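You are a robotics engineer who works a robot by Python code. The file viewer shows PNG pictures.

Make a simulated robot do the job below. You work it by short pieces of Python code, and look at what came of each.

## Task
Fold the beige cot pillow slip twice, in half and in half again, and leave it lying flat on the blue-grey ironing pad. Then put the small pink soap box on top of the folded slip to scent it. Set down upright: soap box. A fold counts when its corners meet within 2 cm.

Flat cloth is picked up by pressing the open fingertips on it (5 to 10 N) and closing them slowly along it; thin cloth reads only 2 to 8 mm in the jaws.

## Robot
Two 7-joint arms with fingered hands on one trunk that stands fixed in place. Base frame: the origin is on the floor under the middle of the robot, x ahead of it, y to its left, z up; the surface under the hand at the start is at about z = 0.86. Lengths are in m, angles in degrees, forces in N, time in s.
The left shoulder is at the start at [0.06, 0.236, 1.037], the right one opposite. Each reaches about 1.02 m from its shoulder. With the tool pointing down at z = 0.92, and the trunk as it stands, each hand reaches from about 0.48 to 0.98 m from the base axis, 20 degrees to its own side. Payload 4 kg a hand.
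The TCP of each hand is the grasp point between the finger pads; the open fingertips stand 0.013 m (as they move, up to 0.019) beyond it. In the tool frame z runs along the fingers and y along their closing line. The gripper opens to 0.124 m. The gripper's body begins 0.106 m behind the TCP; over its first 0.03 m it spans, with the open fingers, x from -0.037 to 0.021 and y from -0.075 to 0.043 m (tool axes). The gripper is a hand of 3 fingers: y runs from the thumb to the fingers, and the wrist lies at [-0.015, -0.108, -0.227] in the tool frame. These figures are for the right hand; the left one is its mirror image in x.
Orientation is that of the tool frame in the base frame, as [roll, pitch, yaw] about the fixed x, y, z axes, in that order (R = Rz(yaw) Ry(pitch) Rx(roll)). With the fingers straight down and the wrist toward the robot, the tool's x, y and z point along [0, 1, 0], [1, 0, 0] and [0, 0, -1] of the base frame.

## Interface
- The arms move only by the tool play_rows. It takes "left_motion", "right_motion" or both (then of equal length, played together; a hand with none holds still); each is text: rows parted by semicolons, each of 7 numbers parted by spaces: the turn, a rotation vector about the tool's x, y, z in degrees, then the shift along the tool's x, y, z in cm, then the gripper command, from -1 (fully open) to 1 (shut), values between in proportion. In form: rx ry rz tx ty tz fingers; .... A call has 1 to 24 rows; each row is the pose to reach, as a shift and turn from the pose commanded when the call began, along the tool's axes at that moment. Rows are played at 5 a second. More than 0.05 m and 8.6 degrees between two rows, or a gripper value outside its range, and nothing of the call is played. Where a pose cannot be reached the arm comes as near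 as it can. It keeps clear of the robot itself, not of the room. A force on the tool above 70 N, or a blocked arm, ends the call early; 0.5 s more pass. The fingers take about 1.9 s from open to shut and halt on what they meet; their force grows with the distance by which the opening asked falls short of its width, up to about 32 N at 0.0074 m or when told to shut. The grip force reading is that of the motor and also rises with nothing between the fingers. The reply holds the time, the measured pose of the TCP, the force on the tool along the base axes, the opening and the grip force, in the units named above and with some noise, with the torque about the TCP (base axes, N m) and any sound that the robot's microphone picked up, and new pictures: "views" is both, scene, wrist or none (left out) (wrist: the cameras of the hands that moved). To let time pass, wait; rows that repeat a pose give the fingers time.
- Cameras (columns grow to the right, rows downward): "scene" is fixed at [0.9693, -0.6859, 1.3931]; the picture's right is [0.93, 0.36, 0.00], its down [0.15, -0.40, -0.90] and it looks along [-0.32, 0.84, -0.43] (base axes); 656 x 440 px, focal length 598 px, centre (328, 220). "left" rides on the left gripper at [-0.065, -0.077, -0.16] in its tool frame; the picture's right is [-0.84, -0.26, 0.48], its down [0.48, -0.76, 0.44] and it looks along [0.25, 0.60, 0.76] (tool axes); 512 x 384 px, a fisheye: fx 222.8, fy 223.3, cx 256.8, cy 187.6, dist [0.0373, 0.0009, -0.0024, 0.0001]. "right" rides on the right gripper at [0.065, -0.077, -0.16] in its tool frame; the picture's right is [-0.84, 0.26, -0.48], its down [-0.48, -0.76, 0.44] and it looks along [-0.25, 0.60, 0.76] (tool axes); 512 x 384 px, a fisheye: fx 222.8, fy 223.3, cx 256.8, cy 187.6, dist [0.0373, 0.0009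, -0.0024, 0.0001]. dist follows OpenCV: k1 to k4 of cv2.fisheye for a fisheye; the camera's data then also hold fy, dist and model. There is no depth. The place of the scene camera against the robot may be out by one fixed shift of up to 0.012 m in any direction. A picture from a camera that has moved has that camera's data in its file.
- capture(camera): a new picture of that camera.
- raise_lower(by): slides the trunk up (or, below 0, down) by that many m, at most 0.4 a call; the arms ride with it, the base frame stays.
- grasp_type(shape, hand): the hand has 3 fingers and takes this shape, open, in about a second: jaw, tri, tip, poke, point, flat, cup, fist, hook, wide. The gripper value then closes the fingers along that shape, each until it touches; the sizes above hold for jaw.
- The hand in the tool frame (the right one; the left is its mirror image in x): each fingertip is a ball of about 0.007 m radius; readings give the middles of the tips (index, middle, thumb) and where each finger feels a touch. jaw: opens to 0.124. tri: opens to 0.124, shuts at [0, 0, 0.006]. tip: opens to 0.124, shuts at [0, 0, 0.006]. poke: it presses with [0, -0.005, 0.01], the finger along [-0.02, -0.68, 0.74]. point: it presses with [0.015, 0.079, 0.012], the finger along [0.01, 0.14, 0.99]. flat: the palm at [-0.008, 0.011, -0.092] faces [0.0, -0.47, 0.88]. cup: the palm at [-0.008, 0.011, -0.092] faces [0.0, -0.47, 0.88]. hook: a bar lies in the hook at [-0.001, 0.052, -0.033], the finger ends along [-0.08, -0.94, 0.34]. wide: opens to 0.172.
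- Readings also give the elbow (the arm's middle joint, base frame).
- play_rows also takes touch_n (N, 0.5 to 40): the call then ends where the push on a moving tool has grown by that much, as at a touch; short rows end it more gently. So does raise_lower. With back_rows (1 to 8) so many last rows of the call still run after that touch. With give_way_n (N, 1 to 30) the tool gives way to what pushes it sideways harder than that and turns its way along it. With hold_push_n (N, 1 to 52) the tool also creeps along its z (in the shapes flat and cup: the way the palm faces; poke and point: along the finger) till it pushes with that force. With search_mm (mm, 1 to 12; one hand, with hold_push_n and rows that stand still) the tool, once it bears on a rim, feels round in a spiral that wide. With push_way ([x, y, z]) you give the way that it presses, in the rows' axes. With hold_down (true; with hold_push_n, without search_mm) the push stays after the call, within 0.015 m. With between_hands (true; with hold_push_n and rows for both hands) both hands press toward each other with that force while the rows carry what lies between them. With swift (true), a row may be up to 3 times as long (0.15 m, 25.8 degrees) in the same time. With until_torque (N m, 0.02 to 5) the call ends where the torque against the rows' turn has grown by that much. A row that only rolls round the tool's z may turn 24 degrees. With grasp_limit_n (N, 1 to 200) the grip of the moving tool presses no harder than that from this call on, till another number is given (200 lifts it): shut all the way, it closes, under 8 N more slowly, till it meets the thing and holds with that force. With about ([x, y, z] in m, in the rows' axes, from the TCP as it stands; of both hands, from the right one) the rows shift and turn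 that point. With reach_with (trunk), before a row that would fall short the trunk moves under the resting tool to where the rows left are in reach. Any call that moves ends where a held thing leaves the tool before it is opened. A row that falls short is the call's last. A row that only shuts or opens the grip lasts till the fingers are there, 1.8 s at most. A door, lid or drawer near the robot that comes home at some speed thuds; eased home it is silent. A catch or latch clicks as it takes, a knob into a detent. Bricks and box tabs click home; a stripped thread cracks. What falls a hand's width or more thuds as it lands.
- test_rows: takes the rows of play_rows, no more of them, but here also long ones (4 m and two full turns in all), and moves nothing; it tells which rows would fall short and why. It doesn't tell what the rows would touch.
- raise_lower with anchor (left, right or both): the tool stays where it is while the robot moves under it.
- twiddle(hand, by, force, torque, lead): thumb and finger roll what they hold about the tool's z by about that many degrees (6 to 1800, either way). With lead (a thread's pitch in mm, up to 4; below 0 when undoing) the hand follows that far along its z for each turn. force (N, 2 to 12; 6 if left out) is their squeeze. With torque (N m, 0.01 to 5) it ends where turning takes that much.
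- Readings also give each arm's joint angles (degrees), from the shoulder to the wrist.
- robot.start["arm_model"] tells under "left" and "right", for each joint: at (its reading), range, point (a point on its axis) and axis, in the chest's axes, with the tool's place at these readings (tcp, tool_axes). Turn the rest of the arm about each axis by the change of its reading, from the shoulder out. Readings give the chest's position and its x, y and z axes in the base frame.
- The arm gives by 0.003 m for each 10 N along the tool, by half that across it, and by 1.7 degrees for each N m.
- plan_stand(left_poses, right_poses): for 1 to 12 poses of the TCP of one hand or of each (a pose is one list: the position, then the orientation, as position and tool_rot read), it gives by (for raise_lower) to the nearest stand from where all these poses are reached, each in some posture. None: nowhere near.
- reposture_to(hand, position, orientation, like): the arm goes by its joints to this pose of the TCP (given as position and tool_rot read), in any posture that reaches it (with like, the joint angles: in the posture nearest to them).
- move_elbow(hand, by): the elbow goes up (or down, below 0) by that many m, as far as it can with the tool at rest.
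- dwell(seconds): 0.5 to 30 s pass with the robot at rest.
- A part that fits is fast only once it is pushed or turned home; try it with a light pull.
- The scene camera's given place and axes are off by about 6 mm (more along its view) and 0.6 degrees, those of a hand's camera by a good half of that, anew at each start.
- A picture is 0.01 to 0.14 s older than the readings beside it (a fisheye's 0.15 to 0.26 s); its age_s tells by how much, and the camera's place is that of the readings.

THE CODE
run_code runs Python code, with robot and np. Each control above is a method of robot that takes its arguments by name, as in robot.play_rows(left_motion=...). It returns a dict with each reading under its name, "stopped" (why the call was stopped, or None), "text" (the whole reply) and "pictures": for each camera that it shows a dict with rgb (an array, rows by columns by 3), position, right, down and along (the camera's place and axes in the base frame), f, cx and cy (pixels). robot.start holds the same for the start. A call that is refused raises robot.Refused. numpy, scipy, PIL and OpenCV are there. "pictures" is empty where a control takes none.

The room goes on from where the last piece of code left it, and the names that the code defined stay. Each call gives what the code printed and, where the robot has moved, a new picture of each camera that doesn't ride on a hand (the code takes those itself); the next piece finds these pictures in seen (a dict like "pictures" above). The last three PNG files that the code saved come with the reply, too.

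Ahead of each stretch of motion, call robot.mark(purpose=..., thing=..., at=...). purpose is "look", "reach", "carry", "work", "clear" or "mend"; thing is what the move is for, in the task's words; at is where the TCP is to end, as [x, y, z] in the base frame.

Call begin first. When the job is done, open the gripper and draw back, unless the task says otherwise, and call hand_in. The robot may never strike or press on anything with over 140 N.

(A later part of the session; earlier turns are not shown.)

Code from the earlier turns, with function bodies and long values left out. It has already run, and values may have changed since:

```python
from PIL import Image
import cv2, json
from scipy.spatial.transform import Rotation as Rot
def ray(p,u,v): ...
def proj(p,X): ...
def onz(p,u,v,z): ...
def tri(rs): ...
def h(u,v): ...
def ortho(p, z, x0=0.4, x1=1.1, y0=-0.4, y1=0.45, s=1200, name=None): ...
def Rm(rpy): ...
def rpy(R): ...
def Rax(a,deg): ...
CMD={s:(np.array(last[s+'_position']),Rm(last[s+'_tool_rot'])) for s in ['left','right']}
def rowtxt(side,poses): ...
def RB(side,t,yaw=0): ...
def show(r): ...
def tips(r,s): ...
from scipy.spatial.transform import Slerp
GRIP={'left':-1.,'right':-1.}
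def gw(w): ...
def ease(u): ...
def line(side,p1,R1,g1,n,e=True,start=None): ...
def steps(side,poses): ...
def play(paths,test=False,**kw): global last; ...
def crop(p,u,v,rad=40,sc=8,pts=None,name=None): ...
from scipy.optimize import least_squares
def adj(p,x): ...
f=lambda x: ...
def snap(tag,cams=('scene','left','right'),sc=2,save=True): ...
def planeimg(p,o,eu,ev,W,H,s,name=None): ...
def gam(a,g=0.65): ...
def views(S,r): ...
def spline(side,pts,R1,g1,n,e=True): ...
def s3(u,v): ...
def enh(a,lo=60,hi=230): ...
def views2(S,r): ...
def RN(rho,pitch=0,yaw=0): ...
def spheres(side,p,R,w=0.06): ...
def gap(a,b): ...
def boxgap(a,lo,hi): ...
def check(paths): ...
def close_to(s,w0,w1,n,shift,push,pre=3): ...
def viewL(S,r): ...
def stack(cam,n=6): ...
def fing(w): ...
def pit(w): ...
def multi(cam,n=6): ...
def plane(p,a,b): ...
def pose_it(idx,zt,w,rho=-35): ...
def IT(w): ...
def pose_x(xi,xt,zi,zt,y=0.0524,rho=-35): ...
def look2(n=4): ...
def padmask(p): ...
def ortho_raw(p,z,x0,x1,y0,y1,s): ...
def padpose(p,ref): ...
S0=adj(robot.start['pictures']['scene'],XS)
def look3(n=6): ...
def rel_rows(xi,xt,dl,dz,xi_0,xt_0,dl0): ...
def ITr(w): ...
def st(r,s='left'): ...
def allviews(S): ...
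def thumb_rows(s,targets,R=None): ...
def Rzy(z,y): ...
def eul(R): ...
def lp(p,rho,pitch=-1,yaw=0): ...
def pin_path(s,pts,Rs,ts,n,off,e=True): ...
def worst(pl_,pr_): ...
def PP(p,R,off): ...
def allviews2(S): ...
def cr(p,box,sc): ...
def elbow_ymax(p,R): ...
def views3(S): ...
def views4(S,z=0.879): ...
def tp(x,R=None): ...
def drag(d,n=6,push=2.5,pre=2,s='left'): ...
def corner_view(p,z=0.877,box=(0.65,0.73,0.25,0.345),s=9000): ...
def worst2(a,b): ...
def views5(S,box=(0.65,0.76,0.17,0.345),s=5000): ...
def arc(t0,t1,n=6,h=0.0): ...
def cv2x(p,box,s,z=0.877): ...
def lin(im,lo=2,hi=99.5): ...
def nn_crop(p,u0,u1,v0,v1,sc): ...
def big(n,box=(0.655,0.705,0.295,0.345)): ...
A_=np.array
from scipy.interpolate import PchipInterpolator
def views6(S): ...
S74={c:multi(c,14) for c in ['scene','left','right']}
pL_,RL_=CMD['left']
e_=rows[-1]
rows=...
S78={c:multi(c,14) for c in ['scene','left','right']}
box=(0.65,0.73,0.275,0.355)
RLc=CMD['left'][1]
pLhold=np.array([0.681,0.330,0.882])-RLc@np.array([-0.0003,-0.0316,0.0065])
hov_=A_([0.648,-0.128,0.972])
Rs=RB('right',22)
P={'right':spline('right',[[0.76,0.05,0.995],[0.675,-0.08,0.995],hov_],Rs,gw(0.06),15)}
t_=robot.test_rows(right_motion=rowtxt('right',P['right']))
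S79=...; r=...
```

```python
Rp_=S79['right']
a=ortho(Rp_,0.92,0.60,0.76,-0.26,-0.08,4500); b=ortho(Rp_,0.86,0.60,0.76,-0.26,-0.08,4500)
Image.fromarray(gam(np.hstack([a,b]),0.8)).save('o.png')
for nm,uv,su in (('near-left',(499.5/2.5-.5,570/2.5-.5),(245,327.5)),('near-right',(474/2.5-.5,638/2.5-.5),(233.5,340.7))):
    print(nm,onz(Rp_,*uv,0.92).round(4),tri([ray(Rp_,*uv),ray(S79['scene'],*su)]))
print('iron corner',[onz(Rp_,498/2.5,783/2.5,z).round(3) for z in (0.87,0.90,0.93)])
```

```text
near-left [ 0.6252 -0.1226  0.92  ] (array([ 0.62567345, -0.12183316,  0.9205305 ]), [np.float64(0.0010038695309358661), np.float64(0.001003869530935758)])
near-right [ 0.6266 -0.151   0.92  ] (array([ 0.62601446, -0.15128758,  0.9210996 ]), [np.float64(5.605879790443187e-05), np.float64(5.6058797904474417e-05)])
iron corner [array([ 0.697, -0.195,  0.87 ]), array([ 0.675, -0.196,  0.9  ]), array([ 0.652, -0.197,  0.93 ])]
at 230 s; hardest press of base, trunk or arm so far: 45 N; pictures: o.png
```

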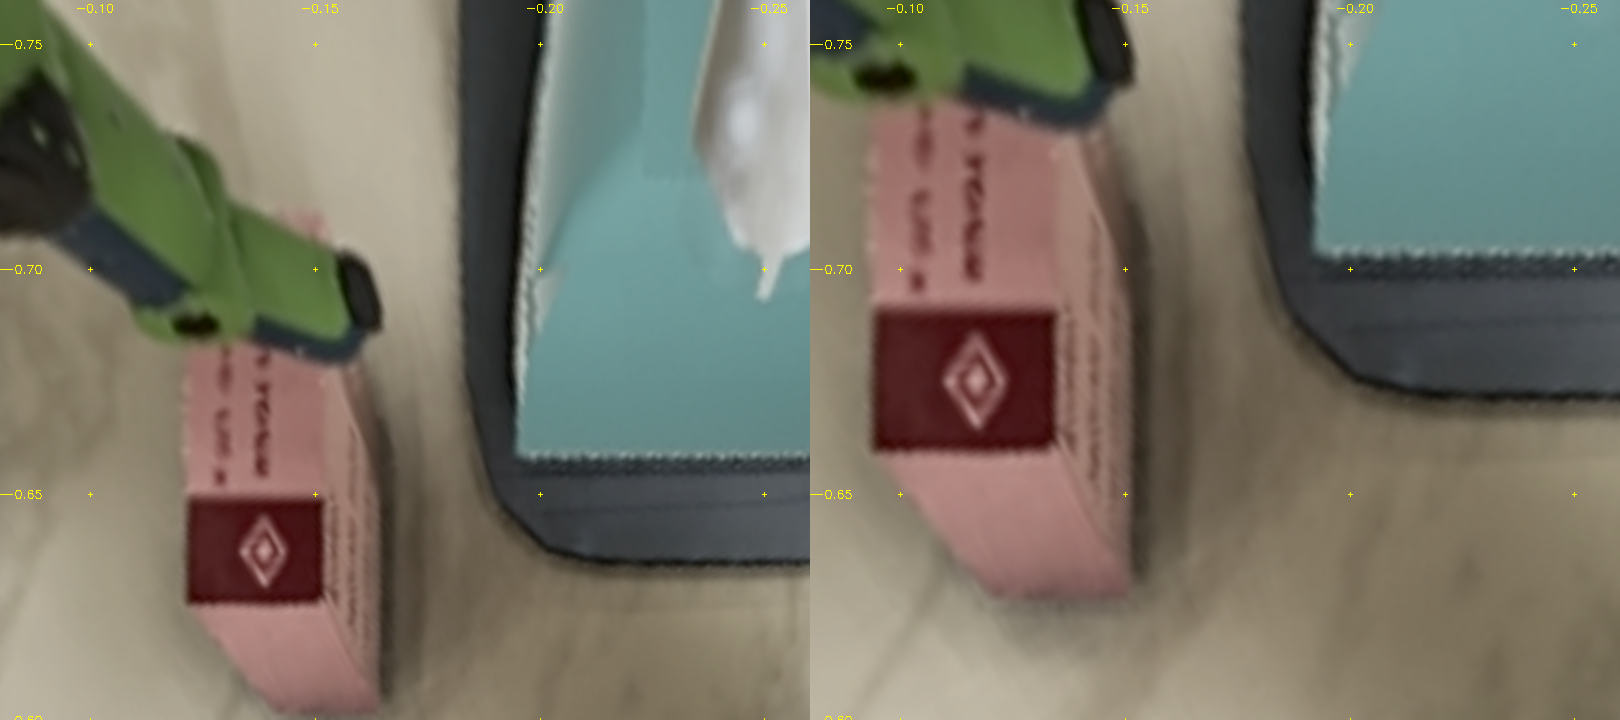

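```python
CMD['right']=(np.array(r['right_position']),Rm(r['right_tool_rot']))
Rs=RB('right',22)
gp=A_([0.6675,-0.1365,0.903])
p0=CMD['right'][0]
path=[]
for k in ease(np.arange(1,8)/7):
    q=p0+(gp-p0)*k; q[1]=p0[1]+(gp[1]-p0[1])*min(1,k/0.5)
    path.append((q,Rs,gw(0.06-0.006*k)))
path+=[(gp,Rs,gw(w_)) for w_ in (0.042,0.032,0.02,0.0,0.0)]
P={'right':path}
robot.mark(purpose='reach',thing='soap box',at=list(map(float,gp)))
r=play(P,grasp_limit_n=12)
st(r,'right'); print(r['right_fingertips'])
S80={c:multi(c,4) for c in ['scene','right']}
Image.fromarray(gam(S80['right']['rgb'],0.85)).resize((1280,960),Image.LANCZOS).save('b.png')
crop(S80['scene'],275,340,60,8,None,'a.png')
```

```text
right idx [ 0.6632 -0.1103  0.8964] thb [ 0.6712 -0.1594  0.8964] w 0.0404 F [0.0, 0.4, 2.1] tq [0.11, -0.01, 0.05] grip 11.8 touch [[0.0068, 0.0239, 0.004], [-0.0089, 0.023, 0.0039], [0.0028, -0.0061, -0.0154]] | None
  pos [0.6678, -0.1367, 0.9048] [-179.8, 22.0, -179.7] cmd [ 0.6675 -0.1365  0.903 ]
[[0.0073, 0.0264, 0.006], [-0.0082, 0.0286, 0.0052], [0.0001, -0.0227, 0.0091]]
at 234 s; hardest press of base, trunk or arm so far: 45 N; pictures: scene, b.png, a.png
```

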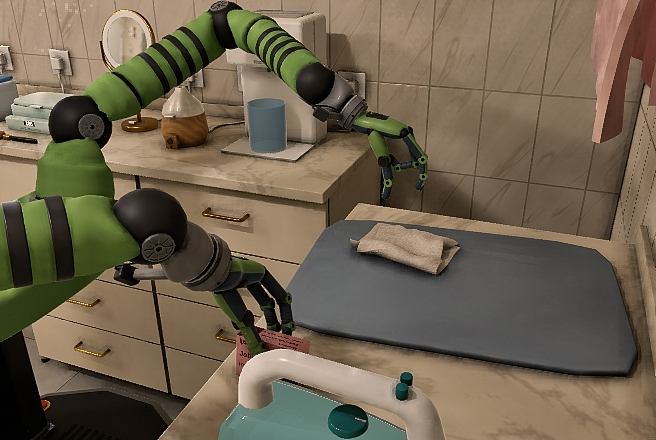

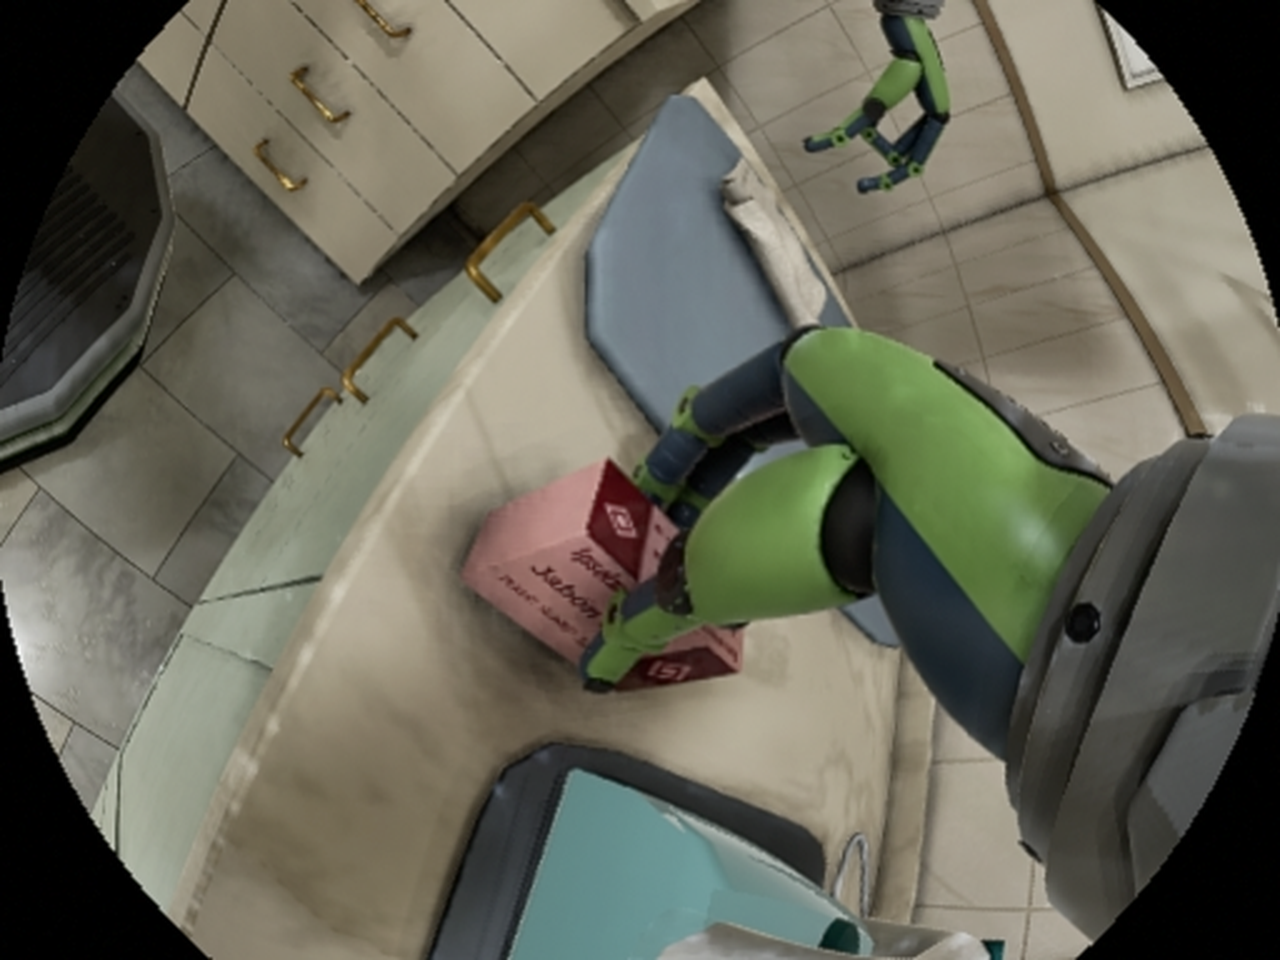

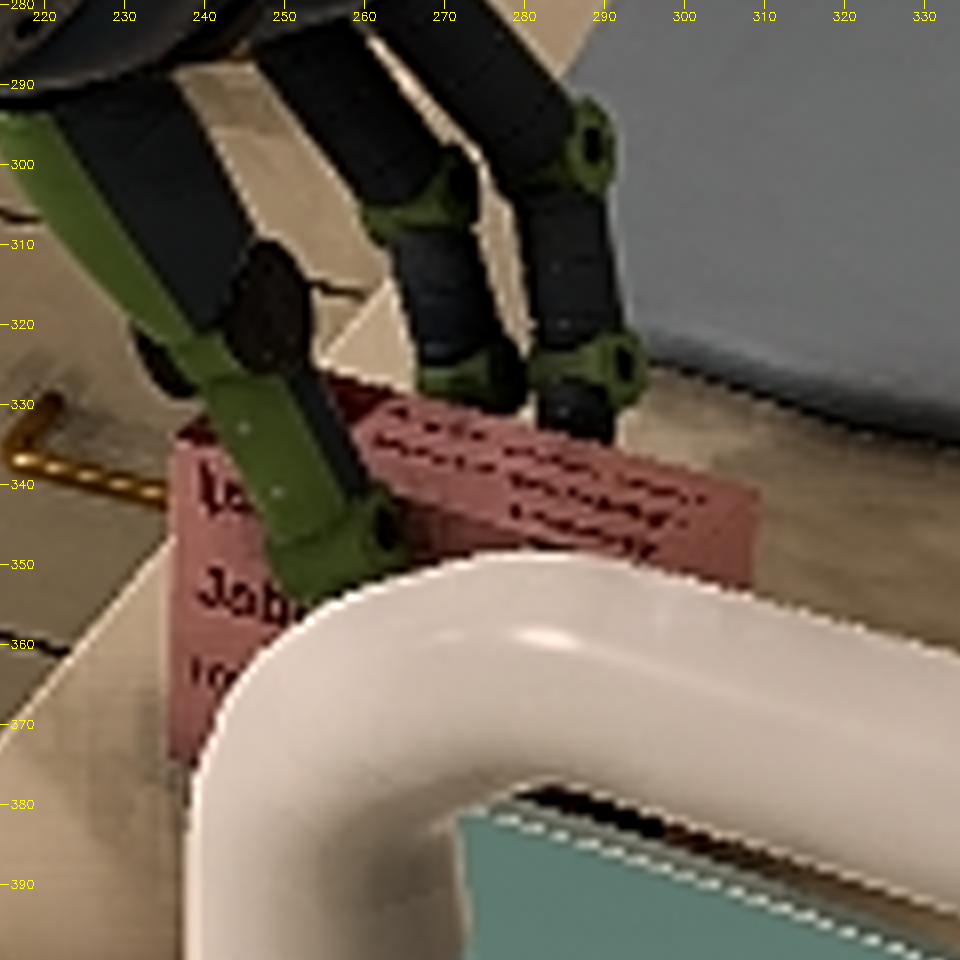

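```python
Rq_=multi('right',10); Sq=multi('scene',10)
Image.fromarray(gam(crop(Rq_,240,230,65,8),0.85)).save('b.png')
def boxpts(v):
    Rb=Rot.from_euler('xyz',v[3:],degrees=True).as_matrix()
    return {(a,b,c_):v[:3]+Rb@A_([a*0.0438,b*0.015,c_*0.03]) for a in(-1,1) for b in(-1,1) for c_ in(-1,1)}
def fitbox(obs,v0):
    def f(v):
        B_=boxpts(v); return np.concatenate([(proj(p,B_[k])[0]-A_(uv)) for p,k,uv in obs])
    o=least_squares(f,v0,x_scale=[.01,.01,.01,5,5,5]); return o.x,o.fun
g=lambda a,b:(a/2.5-.5,b/2.5-.5)
obs=[(Rq_,(-1,1,1),g(609,459)),(Rq_,(-1,-1,1),g(588,536)),(Rq_,(-1,-1,-1),g(462,577)),(Rq_,(-1,1,-1),g(492,512)),(Sq,(-1,-1,1),(235.5,334.5)),(Sq,(1,1,1),(309.5,341))]
v,res=fitbox(obs[:4],A_([0.67,-0.135,0.89,0,0,0])); print(v.round(4),res.round(1))
print({k:proj(Sq,x)[0].round(1).tolist() for k,x in boxpts(v).items()})
print({k:(proj(Rq_,x)[0]).round(1).tolist() for k,x in boxpts(v).items()})
```

```text
[ 0.6737 -0.1301  0.8867 -7.3124 -0.2549 -0.8516] [ 0.3  0.1 -0.3 -0.1  0.3  0.1 -0.4 -0.1]
{(-1, -1, -1): [240.7, 378.9], (-1, -1, 1): [240.3, 338.4], (-1, 1, -1): [251.9, 367.5], (-1, 1, 1): [251.8, 328.0], (1, -1, -1): [301.7, 395.9], (1, -1, 1): [302.9, 354.2], (1, 1, -1): [311.3, 383.5], (1, 1, 1): [312.6, 342.9]}
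{(-1, -1, -1): [184.6, 230.4], (-1, -1, 1): [234.4, 213.8], (-1, 1, -1): [195.9, 204.2], (-1, 1, 1): [243.4, 183.2], (1, -1, -1): [247.1, 272.7], (1, -1, 1): [296.2, 265.8], (1, 1, -1): [252.1, 248.8], (1, 1, 1): [298.4, 238.5]}
at 234 s; hardest press of base, trunk or arm so far: 45 N; pictures: b.png
```

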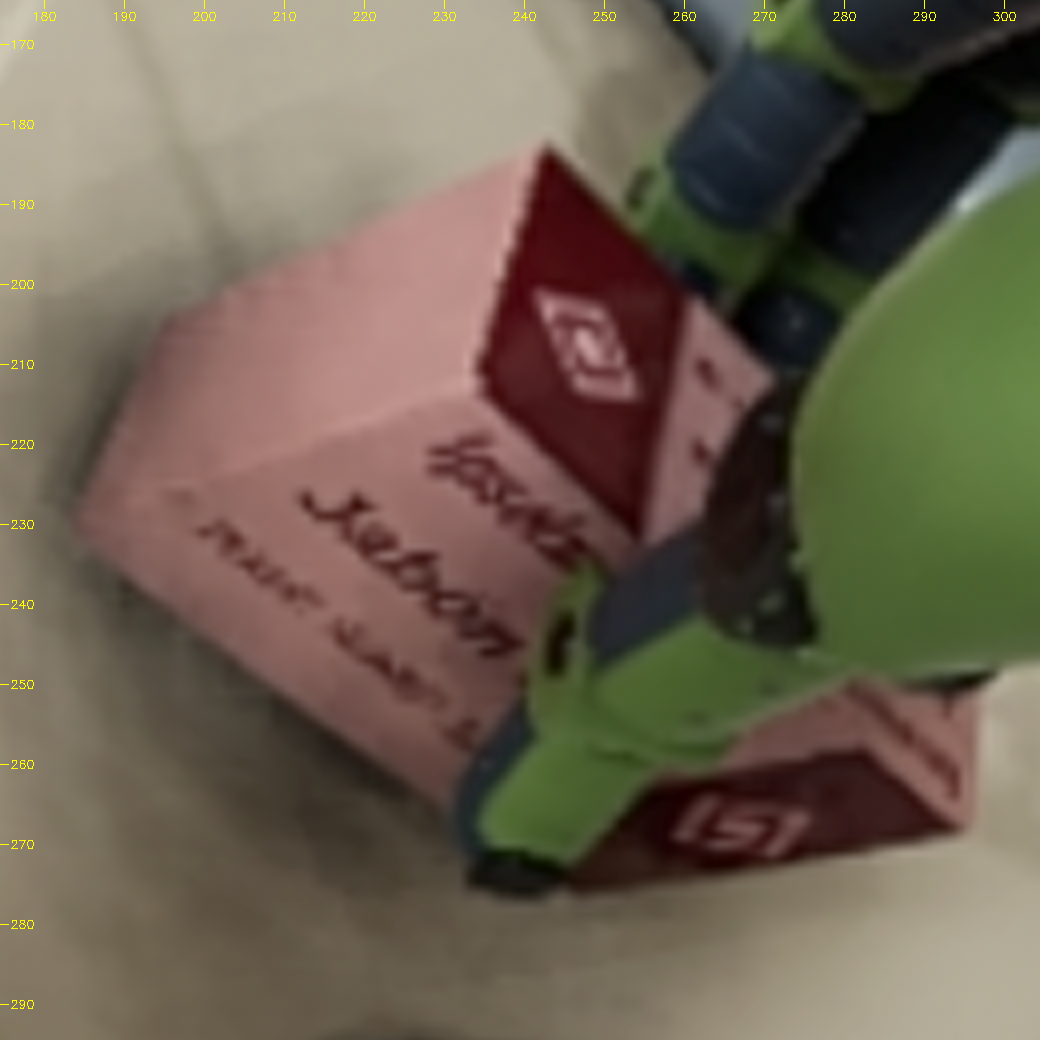

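```python
obs=[(Rq_,(-1,1,1),(243,182.3)),(Rq_,(-1,-1,1),(233.8,212.3)),(Rq_,(-1,-1,-1),(183.5,230)),(Rq_,(-1,1,-1),(195.5,204.5)),(Rq_,(1,-1,1),(296,268)),(Sq,(-1,-1,1),(235.7,334.5)),(Sq,(1,1,1),(309.7,341)),(Sq,(-1,-1,-1),(236,375.5))]
for n in (5,8):
    v,res=fitbox(obs[:n],A_([0.67,-0.135,0.89,0,0,0])); print(v.round(4),res.round(1),'lowest',min(x[2] for x in boxpts(v).values()).round(4))
vb=v
Rh=Rm(r['right_tool_rot']); ph=A_(r['right_position'])
Rb=Rot.from_euler('xyz',vb[3:],degrees=True).as_matrix()
HB_R=Rh.T@Rb; HB_p=Rh.T@(vb[:3]-ph)
def hand_for(c,yaw):
    R_=Rax([0,0,1],yaw)@HB_R.T; return A_(c)-R_@HB_p,R_
pe,Re_=hand_for([0.726,0.25,0.908],-6); print(pe,Rot.from_matrix(Re_).as_euler('xyz',degrees=True))
print([round(gap(spheres('left',pLhold,RLc,0.05),spheres('right',pe+A_([0,0,dz]),Re_,w)),3) for dz,w in((0,0.04),(0,0.06),(0.05,0.06))])
```

```text
[ 0.6725 -0.132   0.8878 -8.0386 -0.6652 -2.7796] [ 0.3  0.3 -0.2 -0.2 -0.1  0.1 -0.1 -0.1  0.  -0.1] lowest 0.8555
[ 0.6699 -0.1336  0.8912 -7.7131 -0.2109 -2.1317] [ 0.9 -0.8  0.4  0.  -1.1  0.1 -0.9 -1.   1.5  0.3  0.7  1.3 -0.9  0.5
  0.6  1.2] lowest 0.8593
[0.72352713 0.24528161 0.92109898] [171.88028994  21.90789818 173.33076049]
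[np.float64(0.03), np.float64(0.025), np.float64(0.025)]
at 234 s; hardest press of base, trunk or arm so far: 45 N; pictures: none, as the robot has not moved
```

```python
for s in ['left','right']: CMD[s]=(np.array(r[s+'_position']),Rm(r[s+'_tool_rot']))
ph_,Rh_=hand_for([0.724,0.222,0.952],-6)
p0=CMD['right'][0]
W_=np.array([p0,p0+[0,0.001,0.025],p0+[0.008,0.05,0.072],[0.70,0.08,0.99],ph_])
d=np.r_[0,np.cumsum(np.linalg.norm(np.diff(W_,axis=0),axis=1))]; d/=d[-1]
cs=PchipInterpolator(d,W_); n=19
ks=ease(np.arange(1,n+1)/n); sl=Slerp([0,1],Rot.from_matrix([CMD['right'][1],Rh_]))
PR=[(cs(k),sl(float(np.clip((k-0.05)/0.6,0,1))).as_matrix(),GRIP['right']) for k in ks]
tl=tips(r,'left')[2]; tg=A_([0.689,0.312,0.889])
kl=ease(np.clip((np.arange(1,n+1)-7)/(n-7),0,1))
PL=thumb_rows('left',[tl+(tg-tl)*k for k in kl])
P={'left':PL,'right':PR}
check(P); t_=play(P,test=True)
if 'every row is in reach' in t_['text']:
    robot.mark(purpose='carry',thing='soap box',at=list(map(float,pe)))
    r=play(P)
    st(r,'left'); st(r,'right')
    S81={c:multi(c,8) for c in ['scene','left','right']}
    Image.fromarray(gam(crop(S81['right'],235,225,70,7),0.85)).save('b.png')
    Image.fromarray(gam(S81['left']['rgb'],0.85)).resize((1280,960),Image.LANCZOS).save('c.png')
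    Image.fromarray(gam(crop(S81['scene'],400,225,70,7),0.8)).save('a.png')
```

```text
hands [0.353 0.35  0.347 0.336 0.313 0.29  0.266 0.24  0.213 0.186 0.16  0.135
 0.112 0.091 0.073 0.062 0.051 0.042 0.039]
left {'soap': np.float64(0.374), 'iron': np.float64(0.438), 'handle': np.float64(0.469)} top(body) 0.036
right {'soap': np.float64(-0.008), 'iron': np.float64(0.018), 'handle': np.float64(0.034)} top(body) 0.051
{'left': (np.float64(0.0061), 0), 'right': (np.float64(0.0305), np.float64(1.01))}
every row is in reach
left fingertips at the last pose, as now bent (base frame): [[0.75, 0.32, 0.913], [0.69, 0.332, 0.957], [0.69, 0.314, 0.889]]
right fingertips at the last pose, as now bent (base frame): [[0.72, 0.245, 0.96], [0.735, 0.244, 0.966], [0.725, 0.195, 0.952]]
left idx [0.7493 0.3206 0.9124] thb [0.6887 0.3139 0.8883] w 0.0496 F [0.3, -0.2, -0.4] tq [0.01, -0.04, 0.0] grip 0.1 touch None | None
  pos [0.7175, 0.3176, 0.9061] [159.8, 7.5, 93.0] cmd [0.7178 0.3156 0.9068]
right idx [0.7206 0.244  0.9587] thb [0.7252 0.1949 0.9527] w 0.0395 F [1.1, -0.2, -2.2] tq [-0.04, -0.01, 0.01] grip 11.9 touch [[0.0072, 0.0225, 0.0042], [-0.0084, 0.0221, 0.0038], [0.003, -0.0065, -0.0165]] | None
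  pos [0.7233, 0.2165, 0.9636] [172.1, 21.8, 173.2] cmd [0.7215 0.2173 0.9651]
at 238 s; hardest press of base, trunk or arm so far: 45 N; pictures: scene, b.png, c.png, a.png
```

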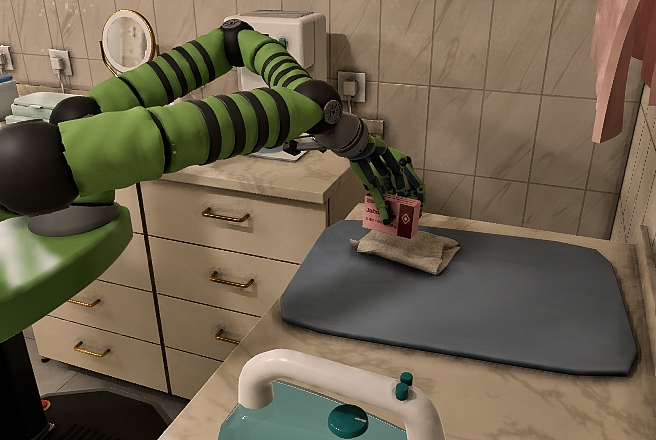

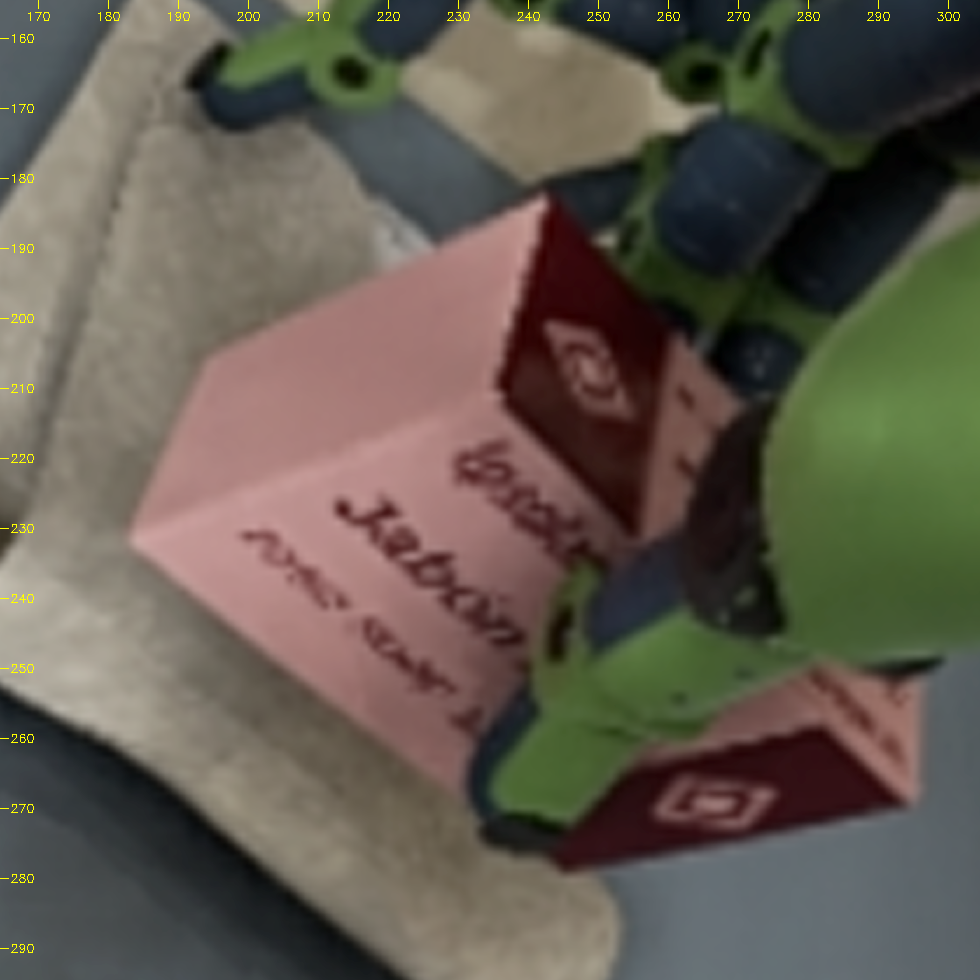

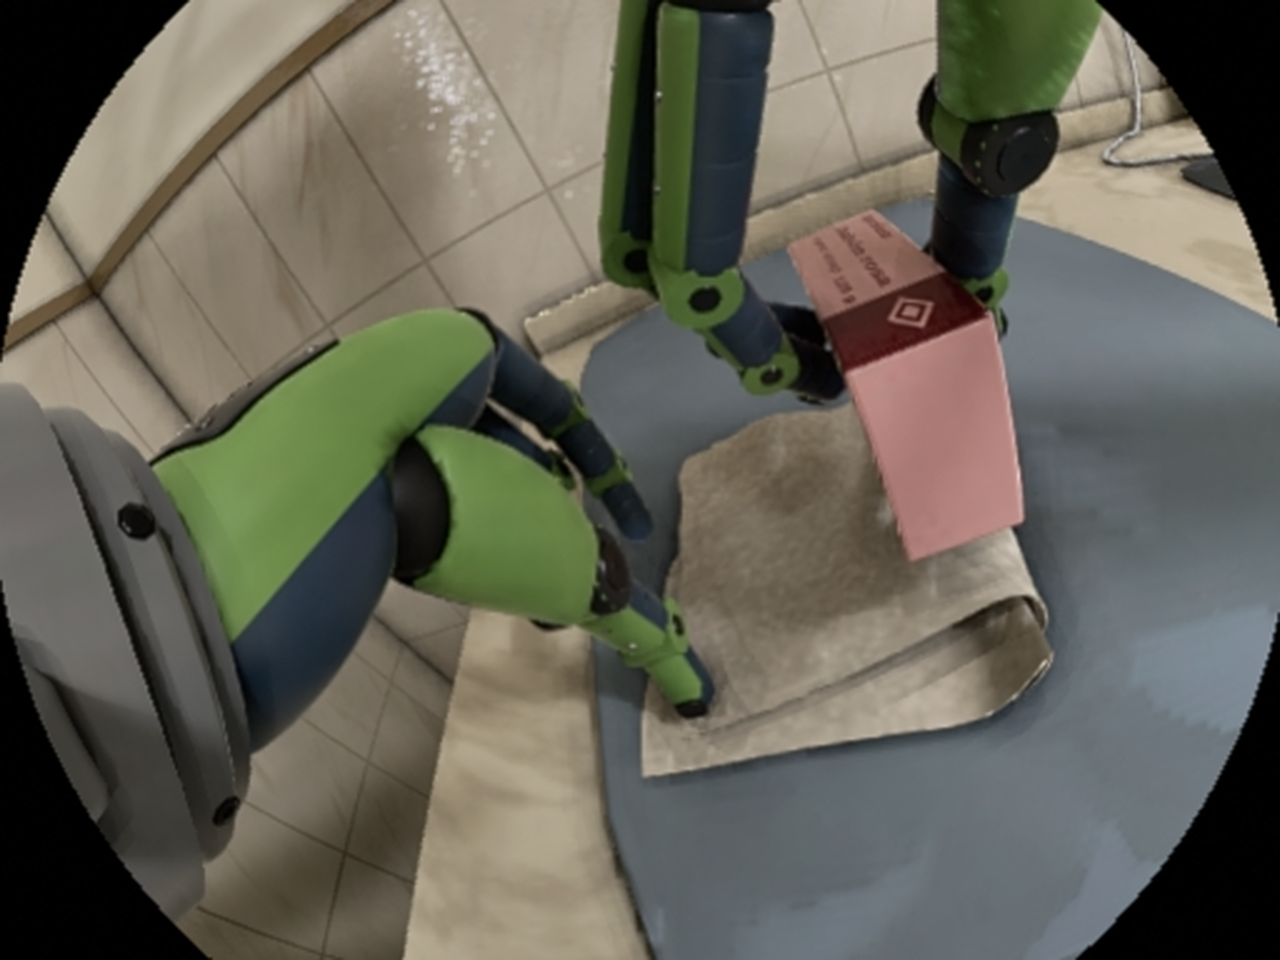

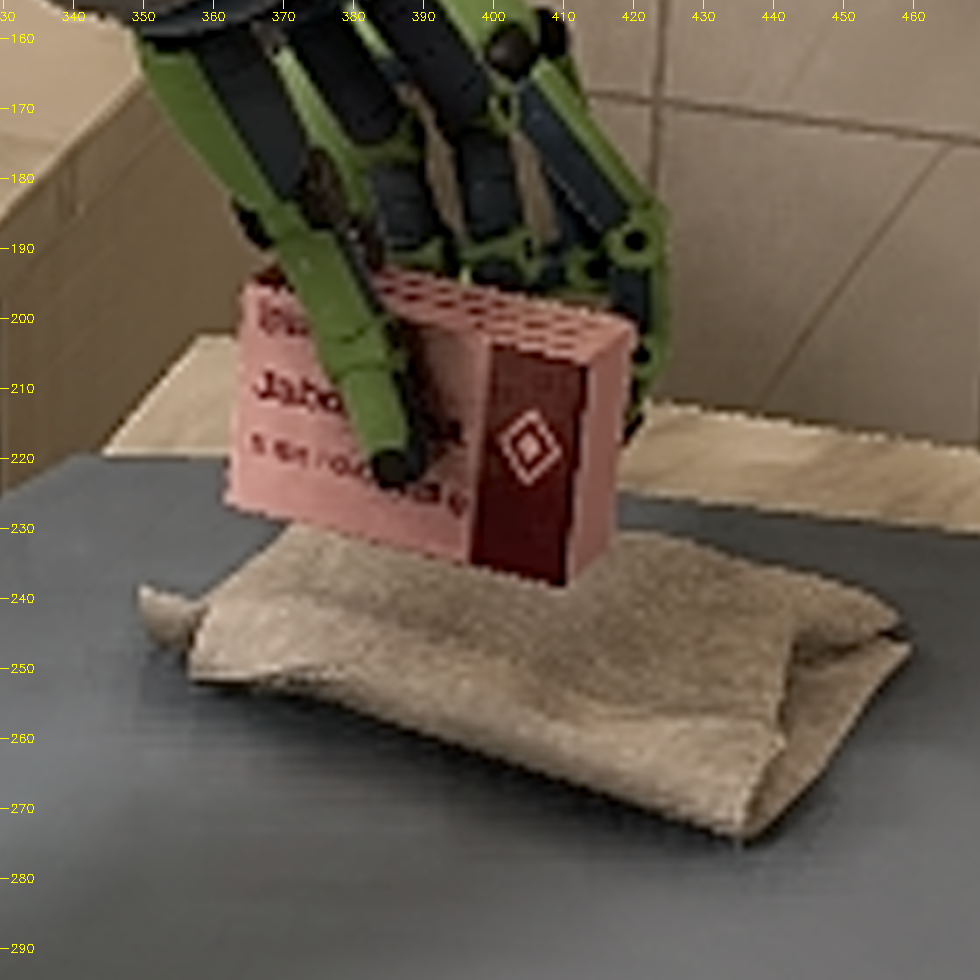

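```python
Rq_,Lq,Sq=S81['right'],S81['left'],S81['scene']
obs=[(Rq_,(-1,1,1),(243,182.2)),(Rq_,(-1,-1,1),(235.5,211)),(Rq_,(-1,-1,-1),(183,231.7)),(Rq_,(-1,1,-1),(194.5,205.5)),(Rq_,(1,-1,1),(296,269.3)),(Rq_,(1,-1,-1),(244.5,279.3)),
     (Lq,(-1,1,1),g(845,374)),(Lq,(-1,-1,1),g(990,316)),(Lq,(-1,-1,-1),g(1023,522)),(Lq,(-1,1,-1),g(910,562)),(Lq,(1,1,1),g(789,246)),(Lq,(1,-1,1),g(872,210)),
     (Sq,(-1,-1,-1),(361.5,226.3)),(Sq,(1,-1,-1),(410.3,238.5)),(Sq,(1,1,1),(420.3,200.5)),(Sq,(-1,-1,1),(364,195.5))]
for ob in (obs[:6],obs[6:12],obs):
    v,res=fitbox(ob,A_([0.724,0.222,0.95,0,0,-6])); print(v.round(4),np.abs(res).max().round(1))
vb=v
CMD['left']=(np.array(r['left_position']),Rm(r['left_tool_rot']))
tl=tips(r,'left')[2]
s0=A_([0.689,0.312,0.8819]); e_=s0+A_([-0.007,0.0165,-0.0003])
Lw=[(tl+s0)/2,s0+[0,0,0.001],s0,s0]+[s0+(e_-s0)*k for k in ease(np.arange(1,8)/7)]+[e_]*2
P={'left':thumb_rows('left',Lw)}
check(P); print(elbow_ymax(*P['left'][-1][:2]))
robot.mark(purpose='work',thing='pillow slip',at=list(map(float,P['left'][-1][0])))
r=play(P)
st(r,'left')
S82={c:multi(c,10) for c in ['left','right']}
box=(0.65,0.73,0.19,0.355)
Image.fromarray(np.vstack([np.hstack([corner_view(S['left'],0.877,box,5000),corner_view(S['right'],0.877,box,5000)]) for S in (S81,S82)])).save('o.png')
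```

```text
[ 0.7269  0.2223  0.9471 -3.6234  0.3951 -8.3126] 0.8
[ 0.7252  0.2212  0.9515 -5.0976  0.198  -7.9881] 1.2
[ 0.7252  0.221   0.9506 -4.4742  0.6253 -7.862 ] 2.6
hands [0.041 0.04  0.04  0.04  0.041 0.044 0.047 0.051 0.054 0.057 0.058 0.058
 0.058]
left {'soap': np.float64(0.372), 'iron': np.float64(0.436), 'handle': np.float64(0.469)} top(body) 0.029
0.593
left idx [0.7436 0.335  0.9066] thb [0.683  0.3272 0.883 ] w 0.0496 F [0.5, 0.5, 0.2] tq [-0.01, 0.01, 0.0] grip 0.0 touch None | None
  pos [0.7118, 0.332, 0.9003] [159.8, 7.5, 93.0] cmd [0.7108 0.3322 0.8994]
at 240 s; hardest press of base, trunk or arm so far: 45 N; pictures: scene, o.png
```

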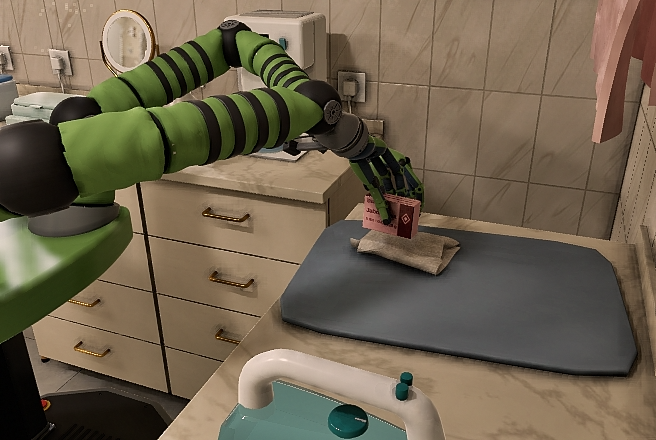

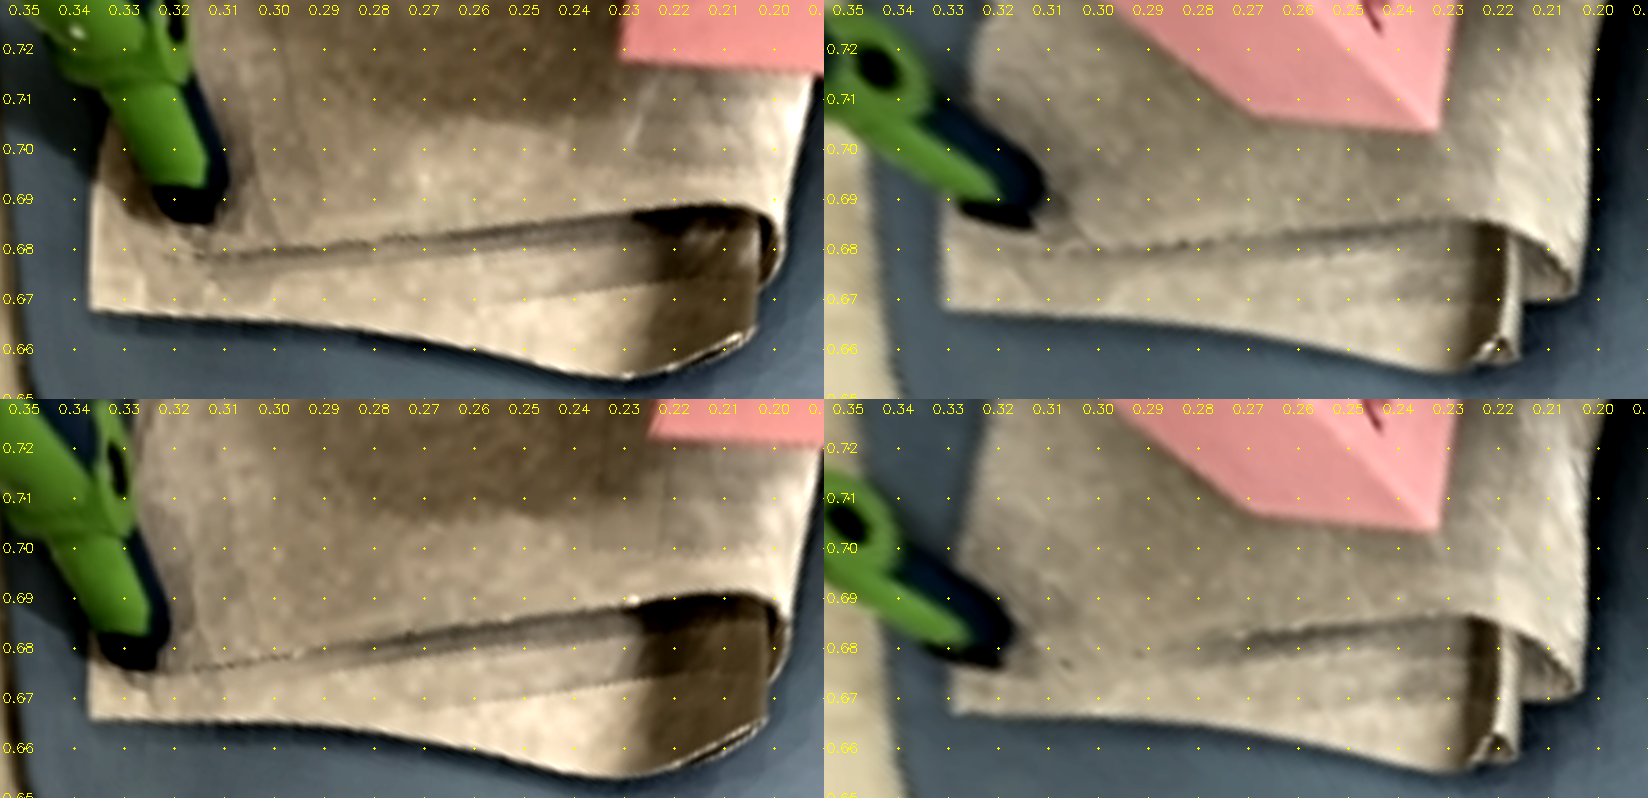

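```python
CMD['left']=(np.array(r['left_position']),Rm(r['left_tool_rot']))
tl=tips(r,'left')[2]
Lw=[tl+[0,0,0.004],[0.685,0.322,0.891],[0.688,0.314,0.891],[0.689,0.3105,0.887],[0.689,0.310,0.8832],[0.689,0.310,0.8818],[0.689,0.310,0.8818]]
P={'left':thumb_rows('left',Lw)}
check(P)
robot.mark(purpose='mend',thing='pillow slip',at=list(map(float,P['left'][-1][0])))
r=play(P)
st(r,'left')
S83={c:multi(c,12) for c in ['left','right']}
box=(0.65,0.73,0.27,0.355)
Image.fromarray(np.hstack([corner_view(S83['left'],0.877,box,9000),corner_view(S83['right'],0.877,box,9000)])).save('o.png')
```

```text
hands [0.057 0.051 0.042 0.039 0.039 0.04  0.04 ]
left {'soap': np.float64(0.371), 'iron': np.float64(0.435), 'handle': np.float64(0.468)} top(body) 0.028
left idx [0.7484 0.3173 0.9063] thb [0.6884 0.3109 0.8824] w 0.0496 F [-0.7, 1.2, 3.3] tq [0.01, 0.13, 0.0] grip 0.0 touch None | None
  pos [0.7166, 0.3143, 0.9] [159.8, 7.5, 93.0] cmd [0.7178 0.3148 0.8991]
at 242 s; hardest press of base, trunk or arm so far: 45 N; pictures: scene, o.png
```

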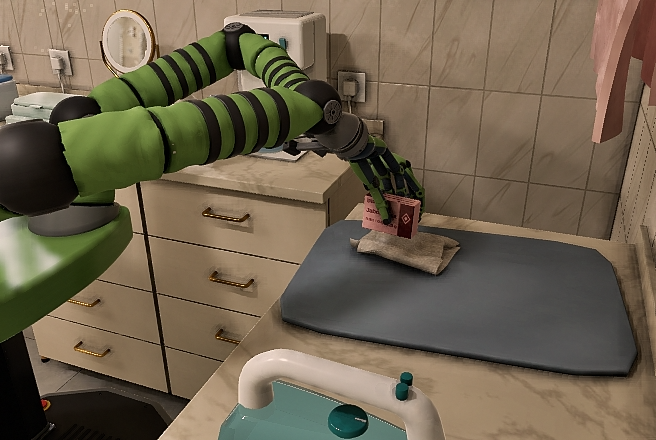

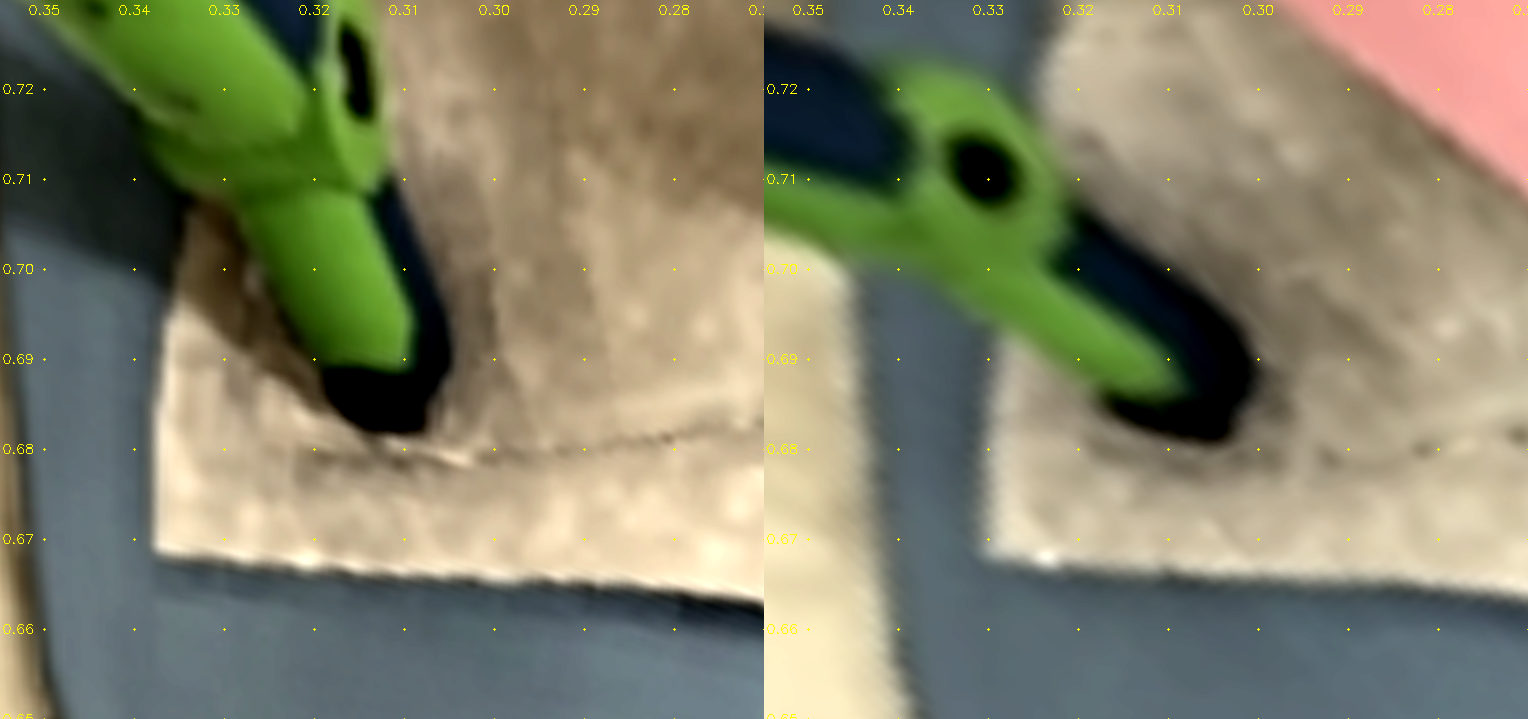

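```python
pL_,RL_=CMD['left']
rows=[pL_+np.array([-0.006*k,0.0135*k,0]) for k in ease(np.arange(1,10)/9)]
rows+=[rows[-1]]*2
P={'left':[(q,RL_,GRIP['left']) for q in rows]}
robot.mark(purpose='work',thing='pillow slip',at=list(map(float,rows[-1])))
r=play(P,hold_push_n=2.5,push_way=[float(x) for x in RL_.T@A_([0,0,-1.])])
st(r,'left')
S84={c:multi(c,12) for c in ['scene','left','right']}
box=(0.65,0.73,0.19,0.355)
Image.fromarray(np.vstack([np.hstack([corner_view(S['left'],0.877,box,5000),corner_view(S['right'],0.877,box,5000)]) for S in (S83,S84)])).save('o.png')
box=(0.65,0.73,0.27,0.355)
Image.fromarray(np.hstack([corner_view(S84['left'],0.877,box,9000),corner_view(S84['right'],0.877,box,9000)])).save('b.png')
print(padpose(S84['scene'],S0))
```

```text
left idx [0.7418 0.3316 0.9049] thb [0.6818 0.3252 0.881 ] w 0.0487 F [2.0, -1.6, 3.3] tq [-0.03, 0.04, 0.03] grip 0.0 touch None | None
  pos [0.71, 0.3286, 0.8986] [159.8, 7.6, 93.0] cmd [0.71   0.3286 0.8986]
[1.92 0.87 1.22]
at 244 s; hardest press of base, trunk or arm so far: 45 N; pictures: scene, o.png, b.png
```

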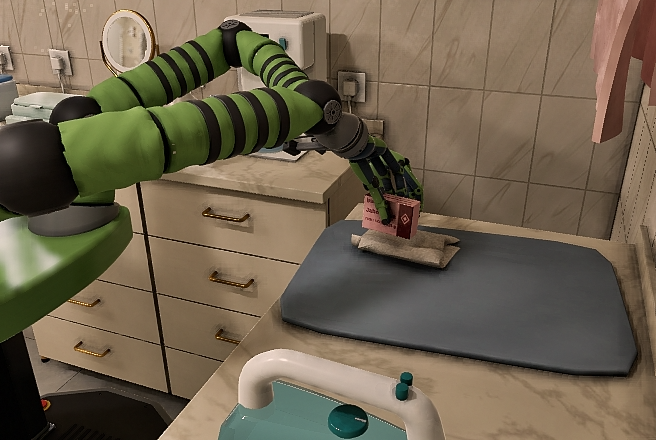

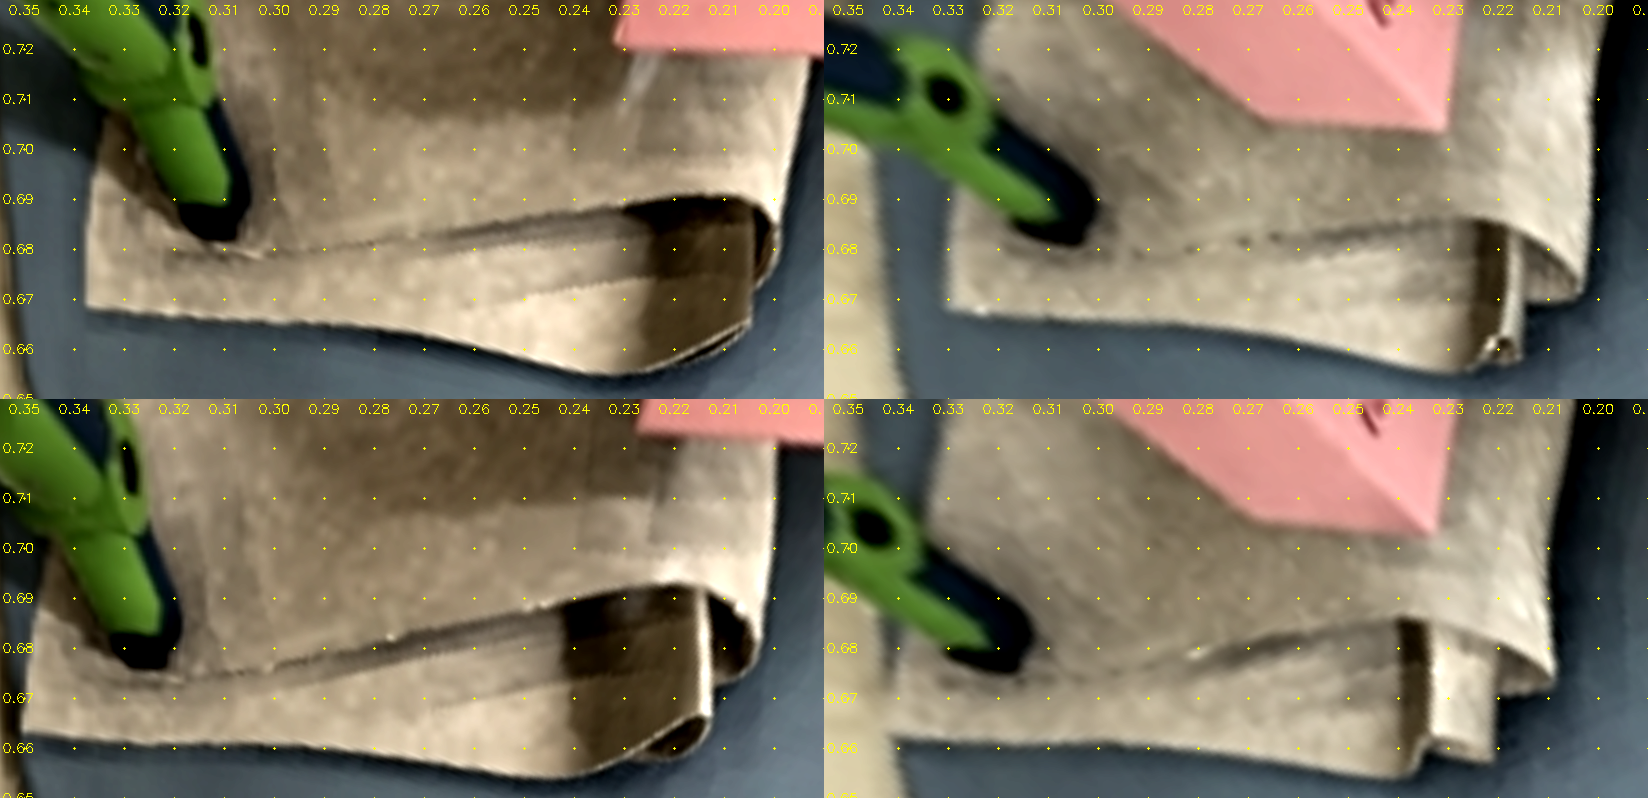

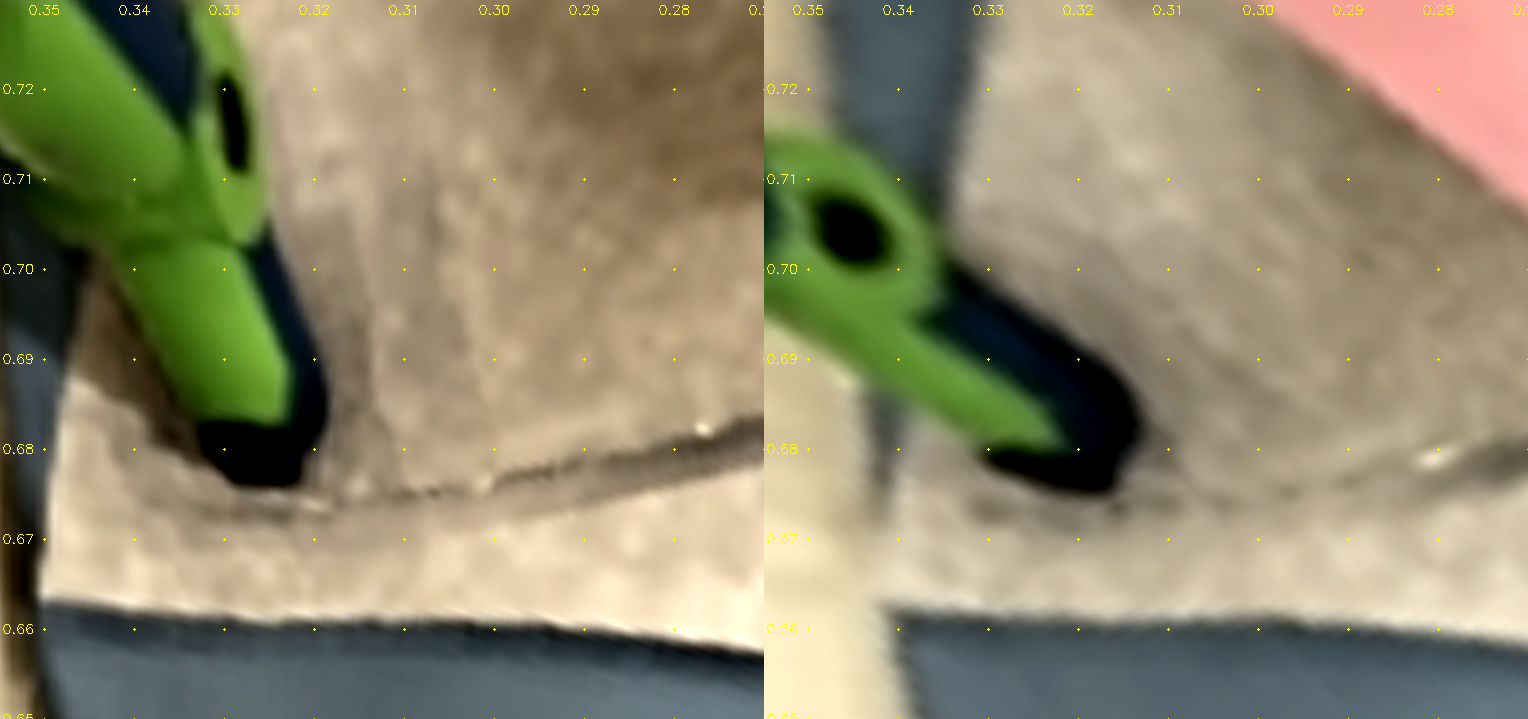

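```python
Image.fromarray(np.hstack([gam(crop(S['scene'],410,245,60,7),0.8) for S in (S81,S84)])).save('a.png')
a=ortho(S81['left'],0.879,0.64,0.88,0.14,0.37,3500); b=ortho(S84['left'],0.879,0.64,0.88,0.14,0.37,3500)
Image.fromarray(gam(np.hstack([a,b]),0.8)).save('o.png')
```

```text
at 244 s; hardest press of base, trunk or arm so far: 45 N; pictures: a.png, o.png
```

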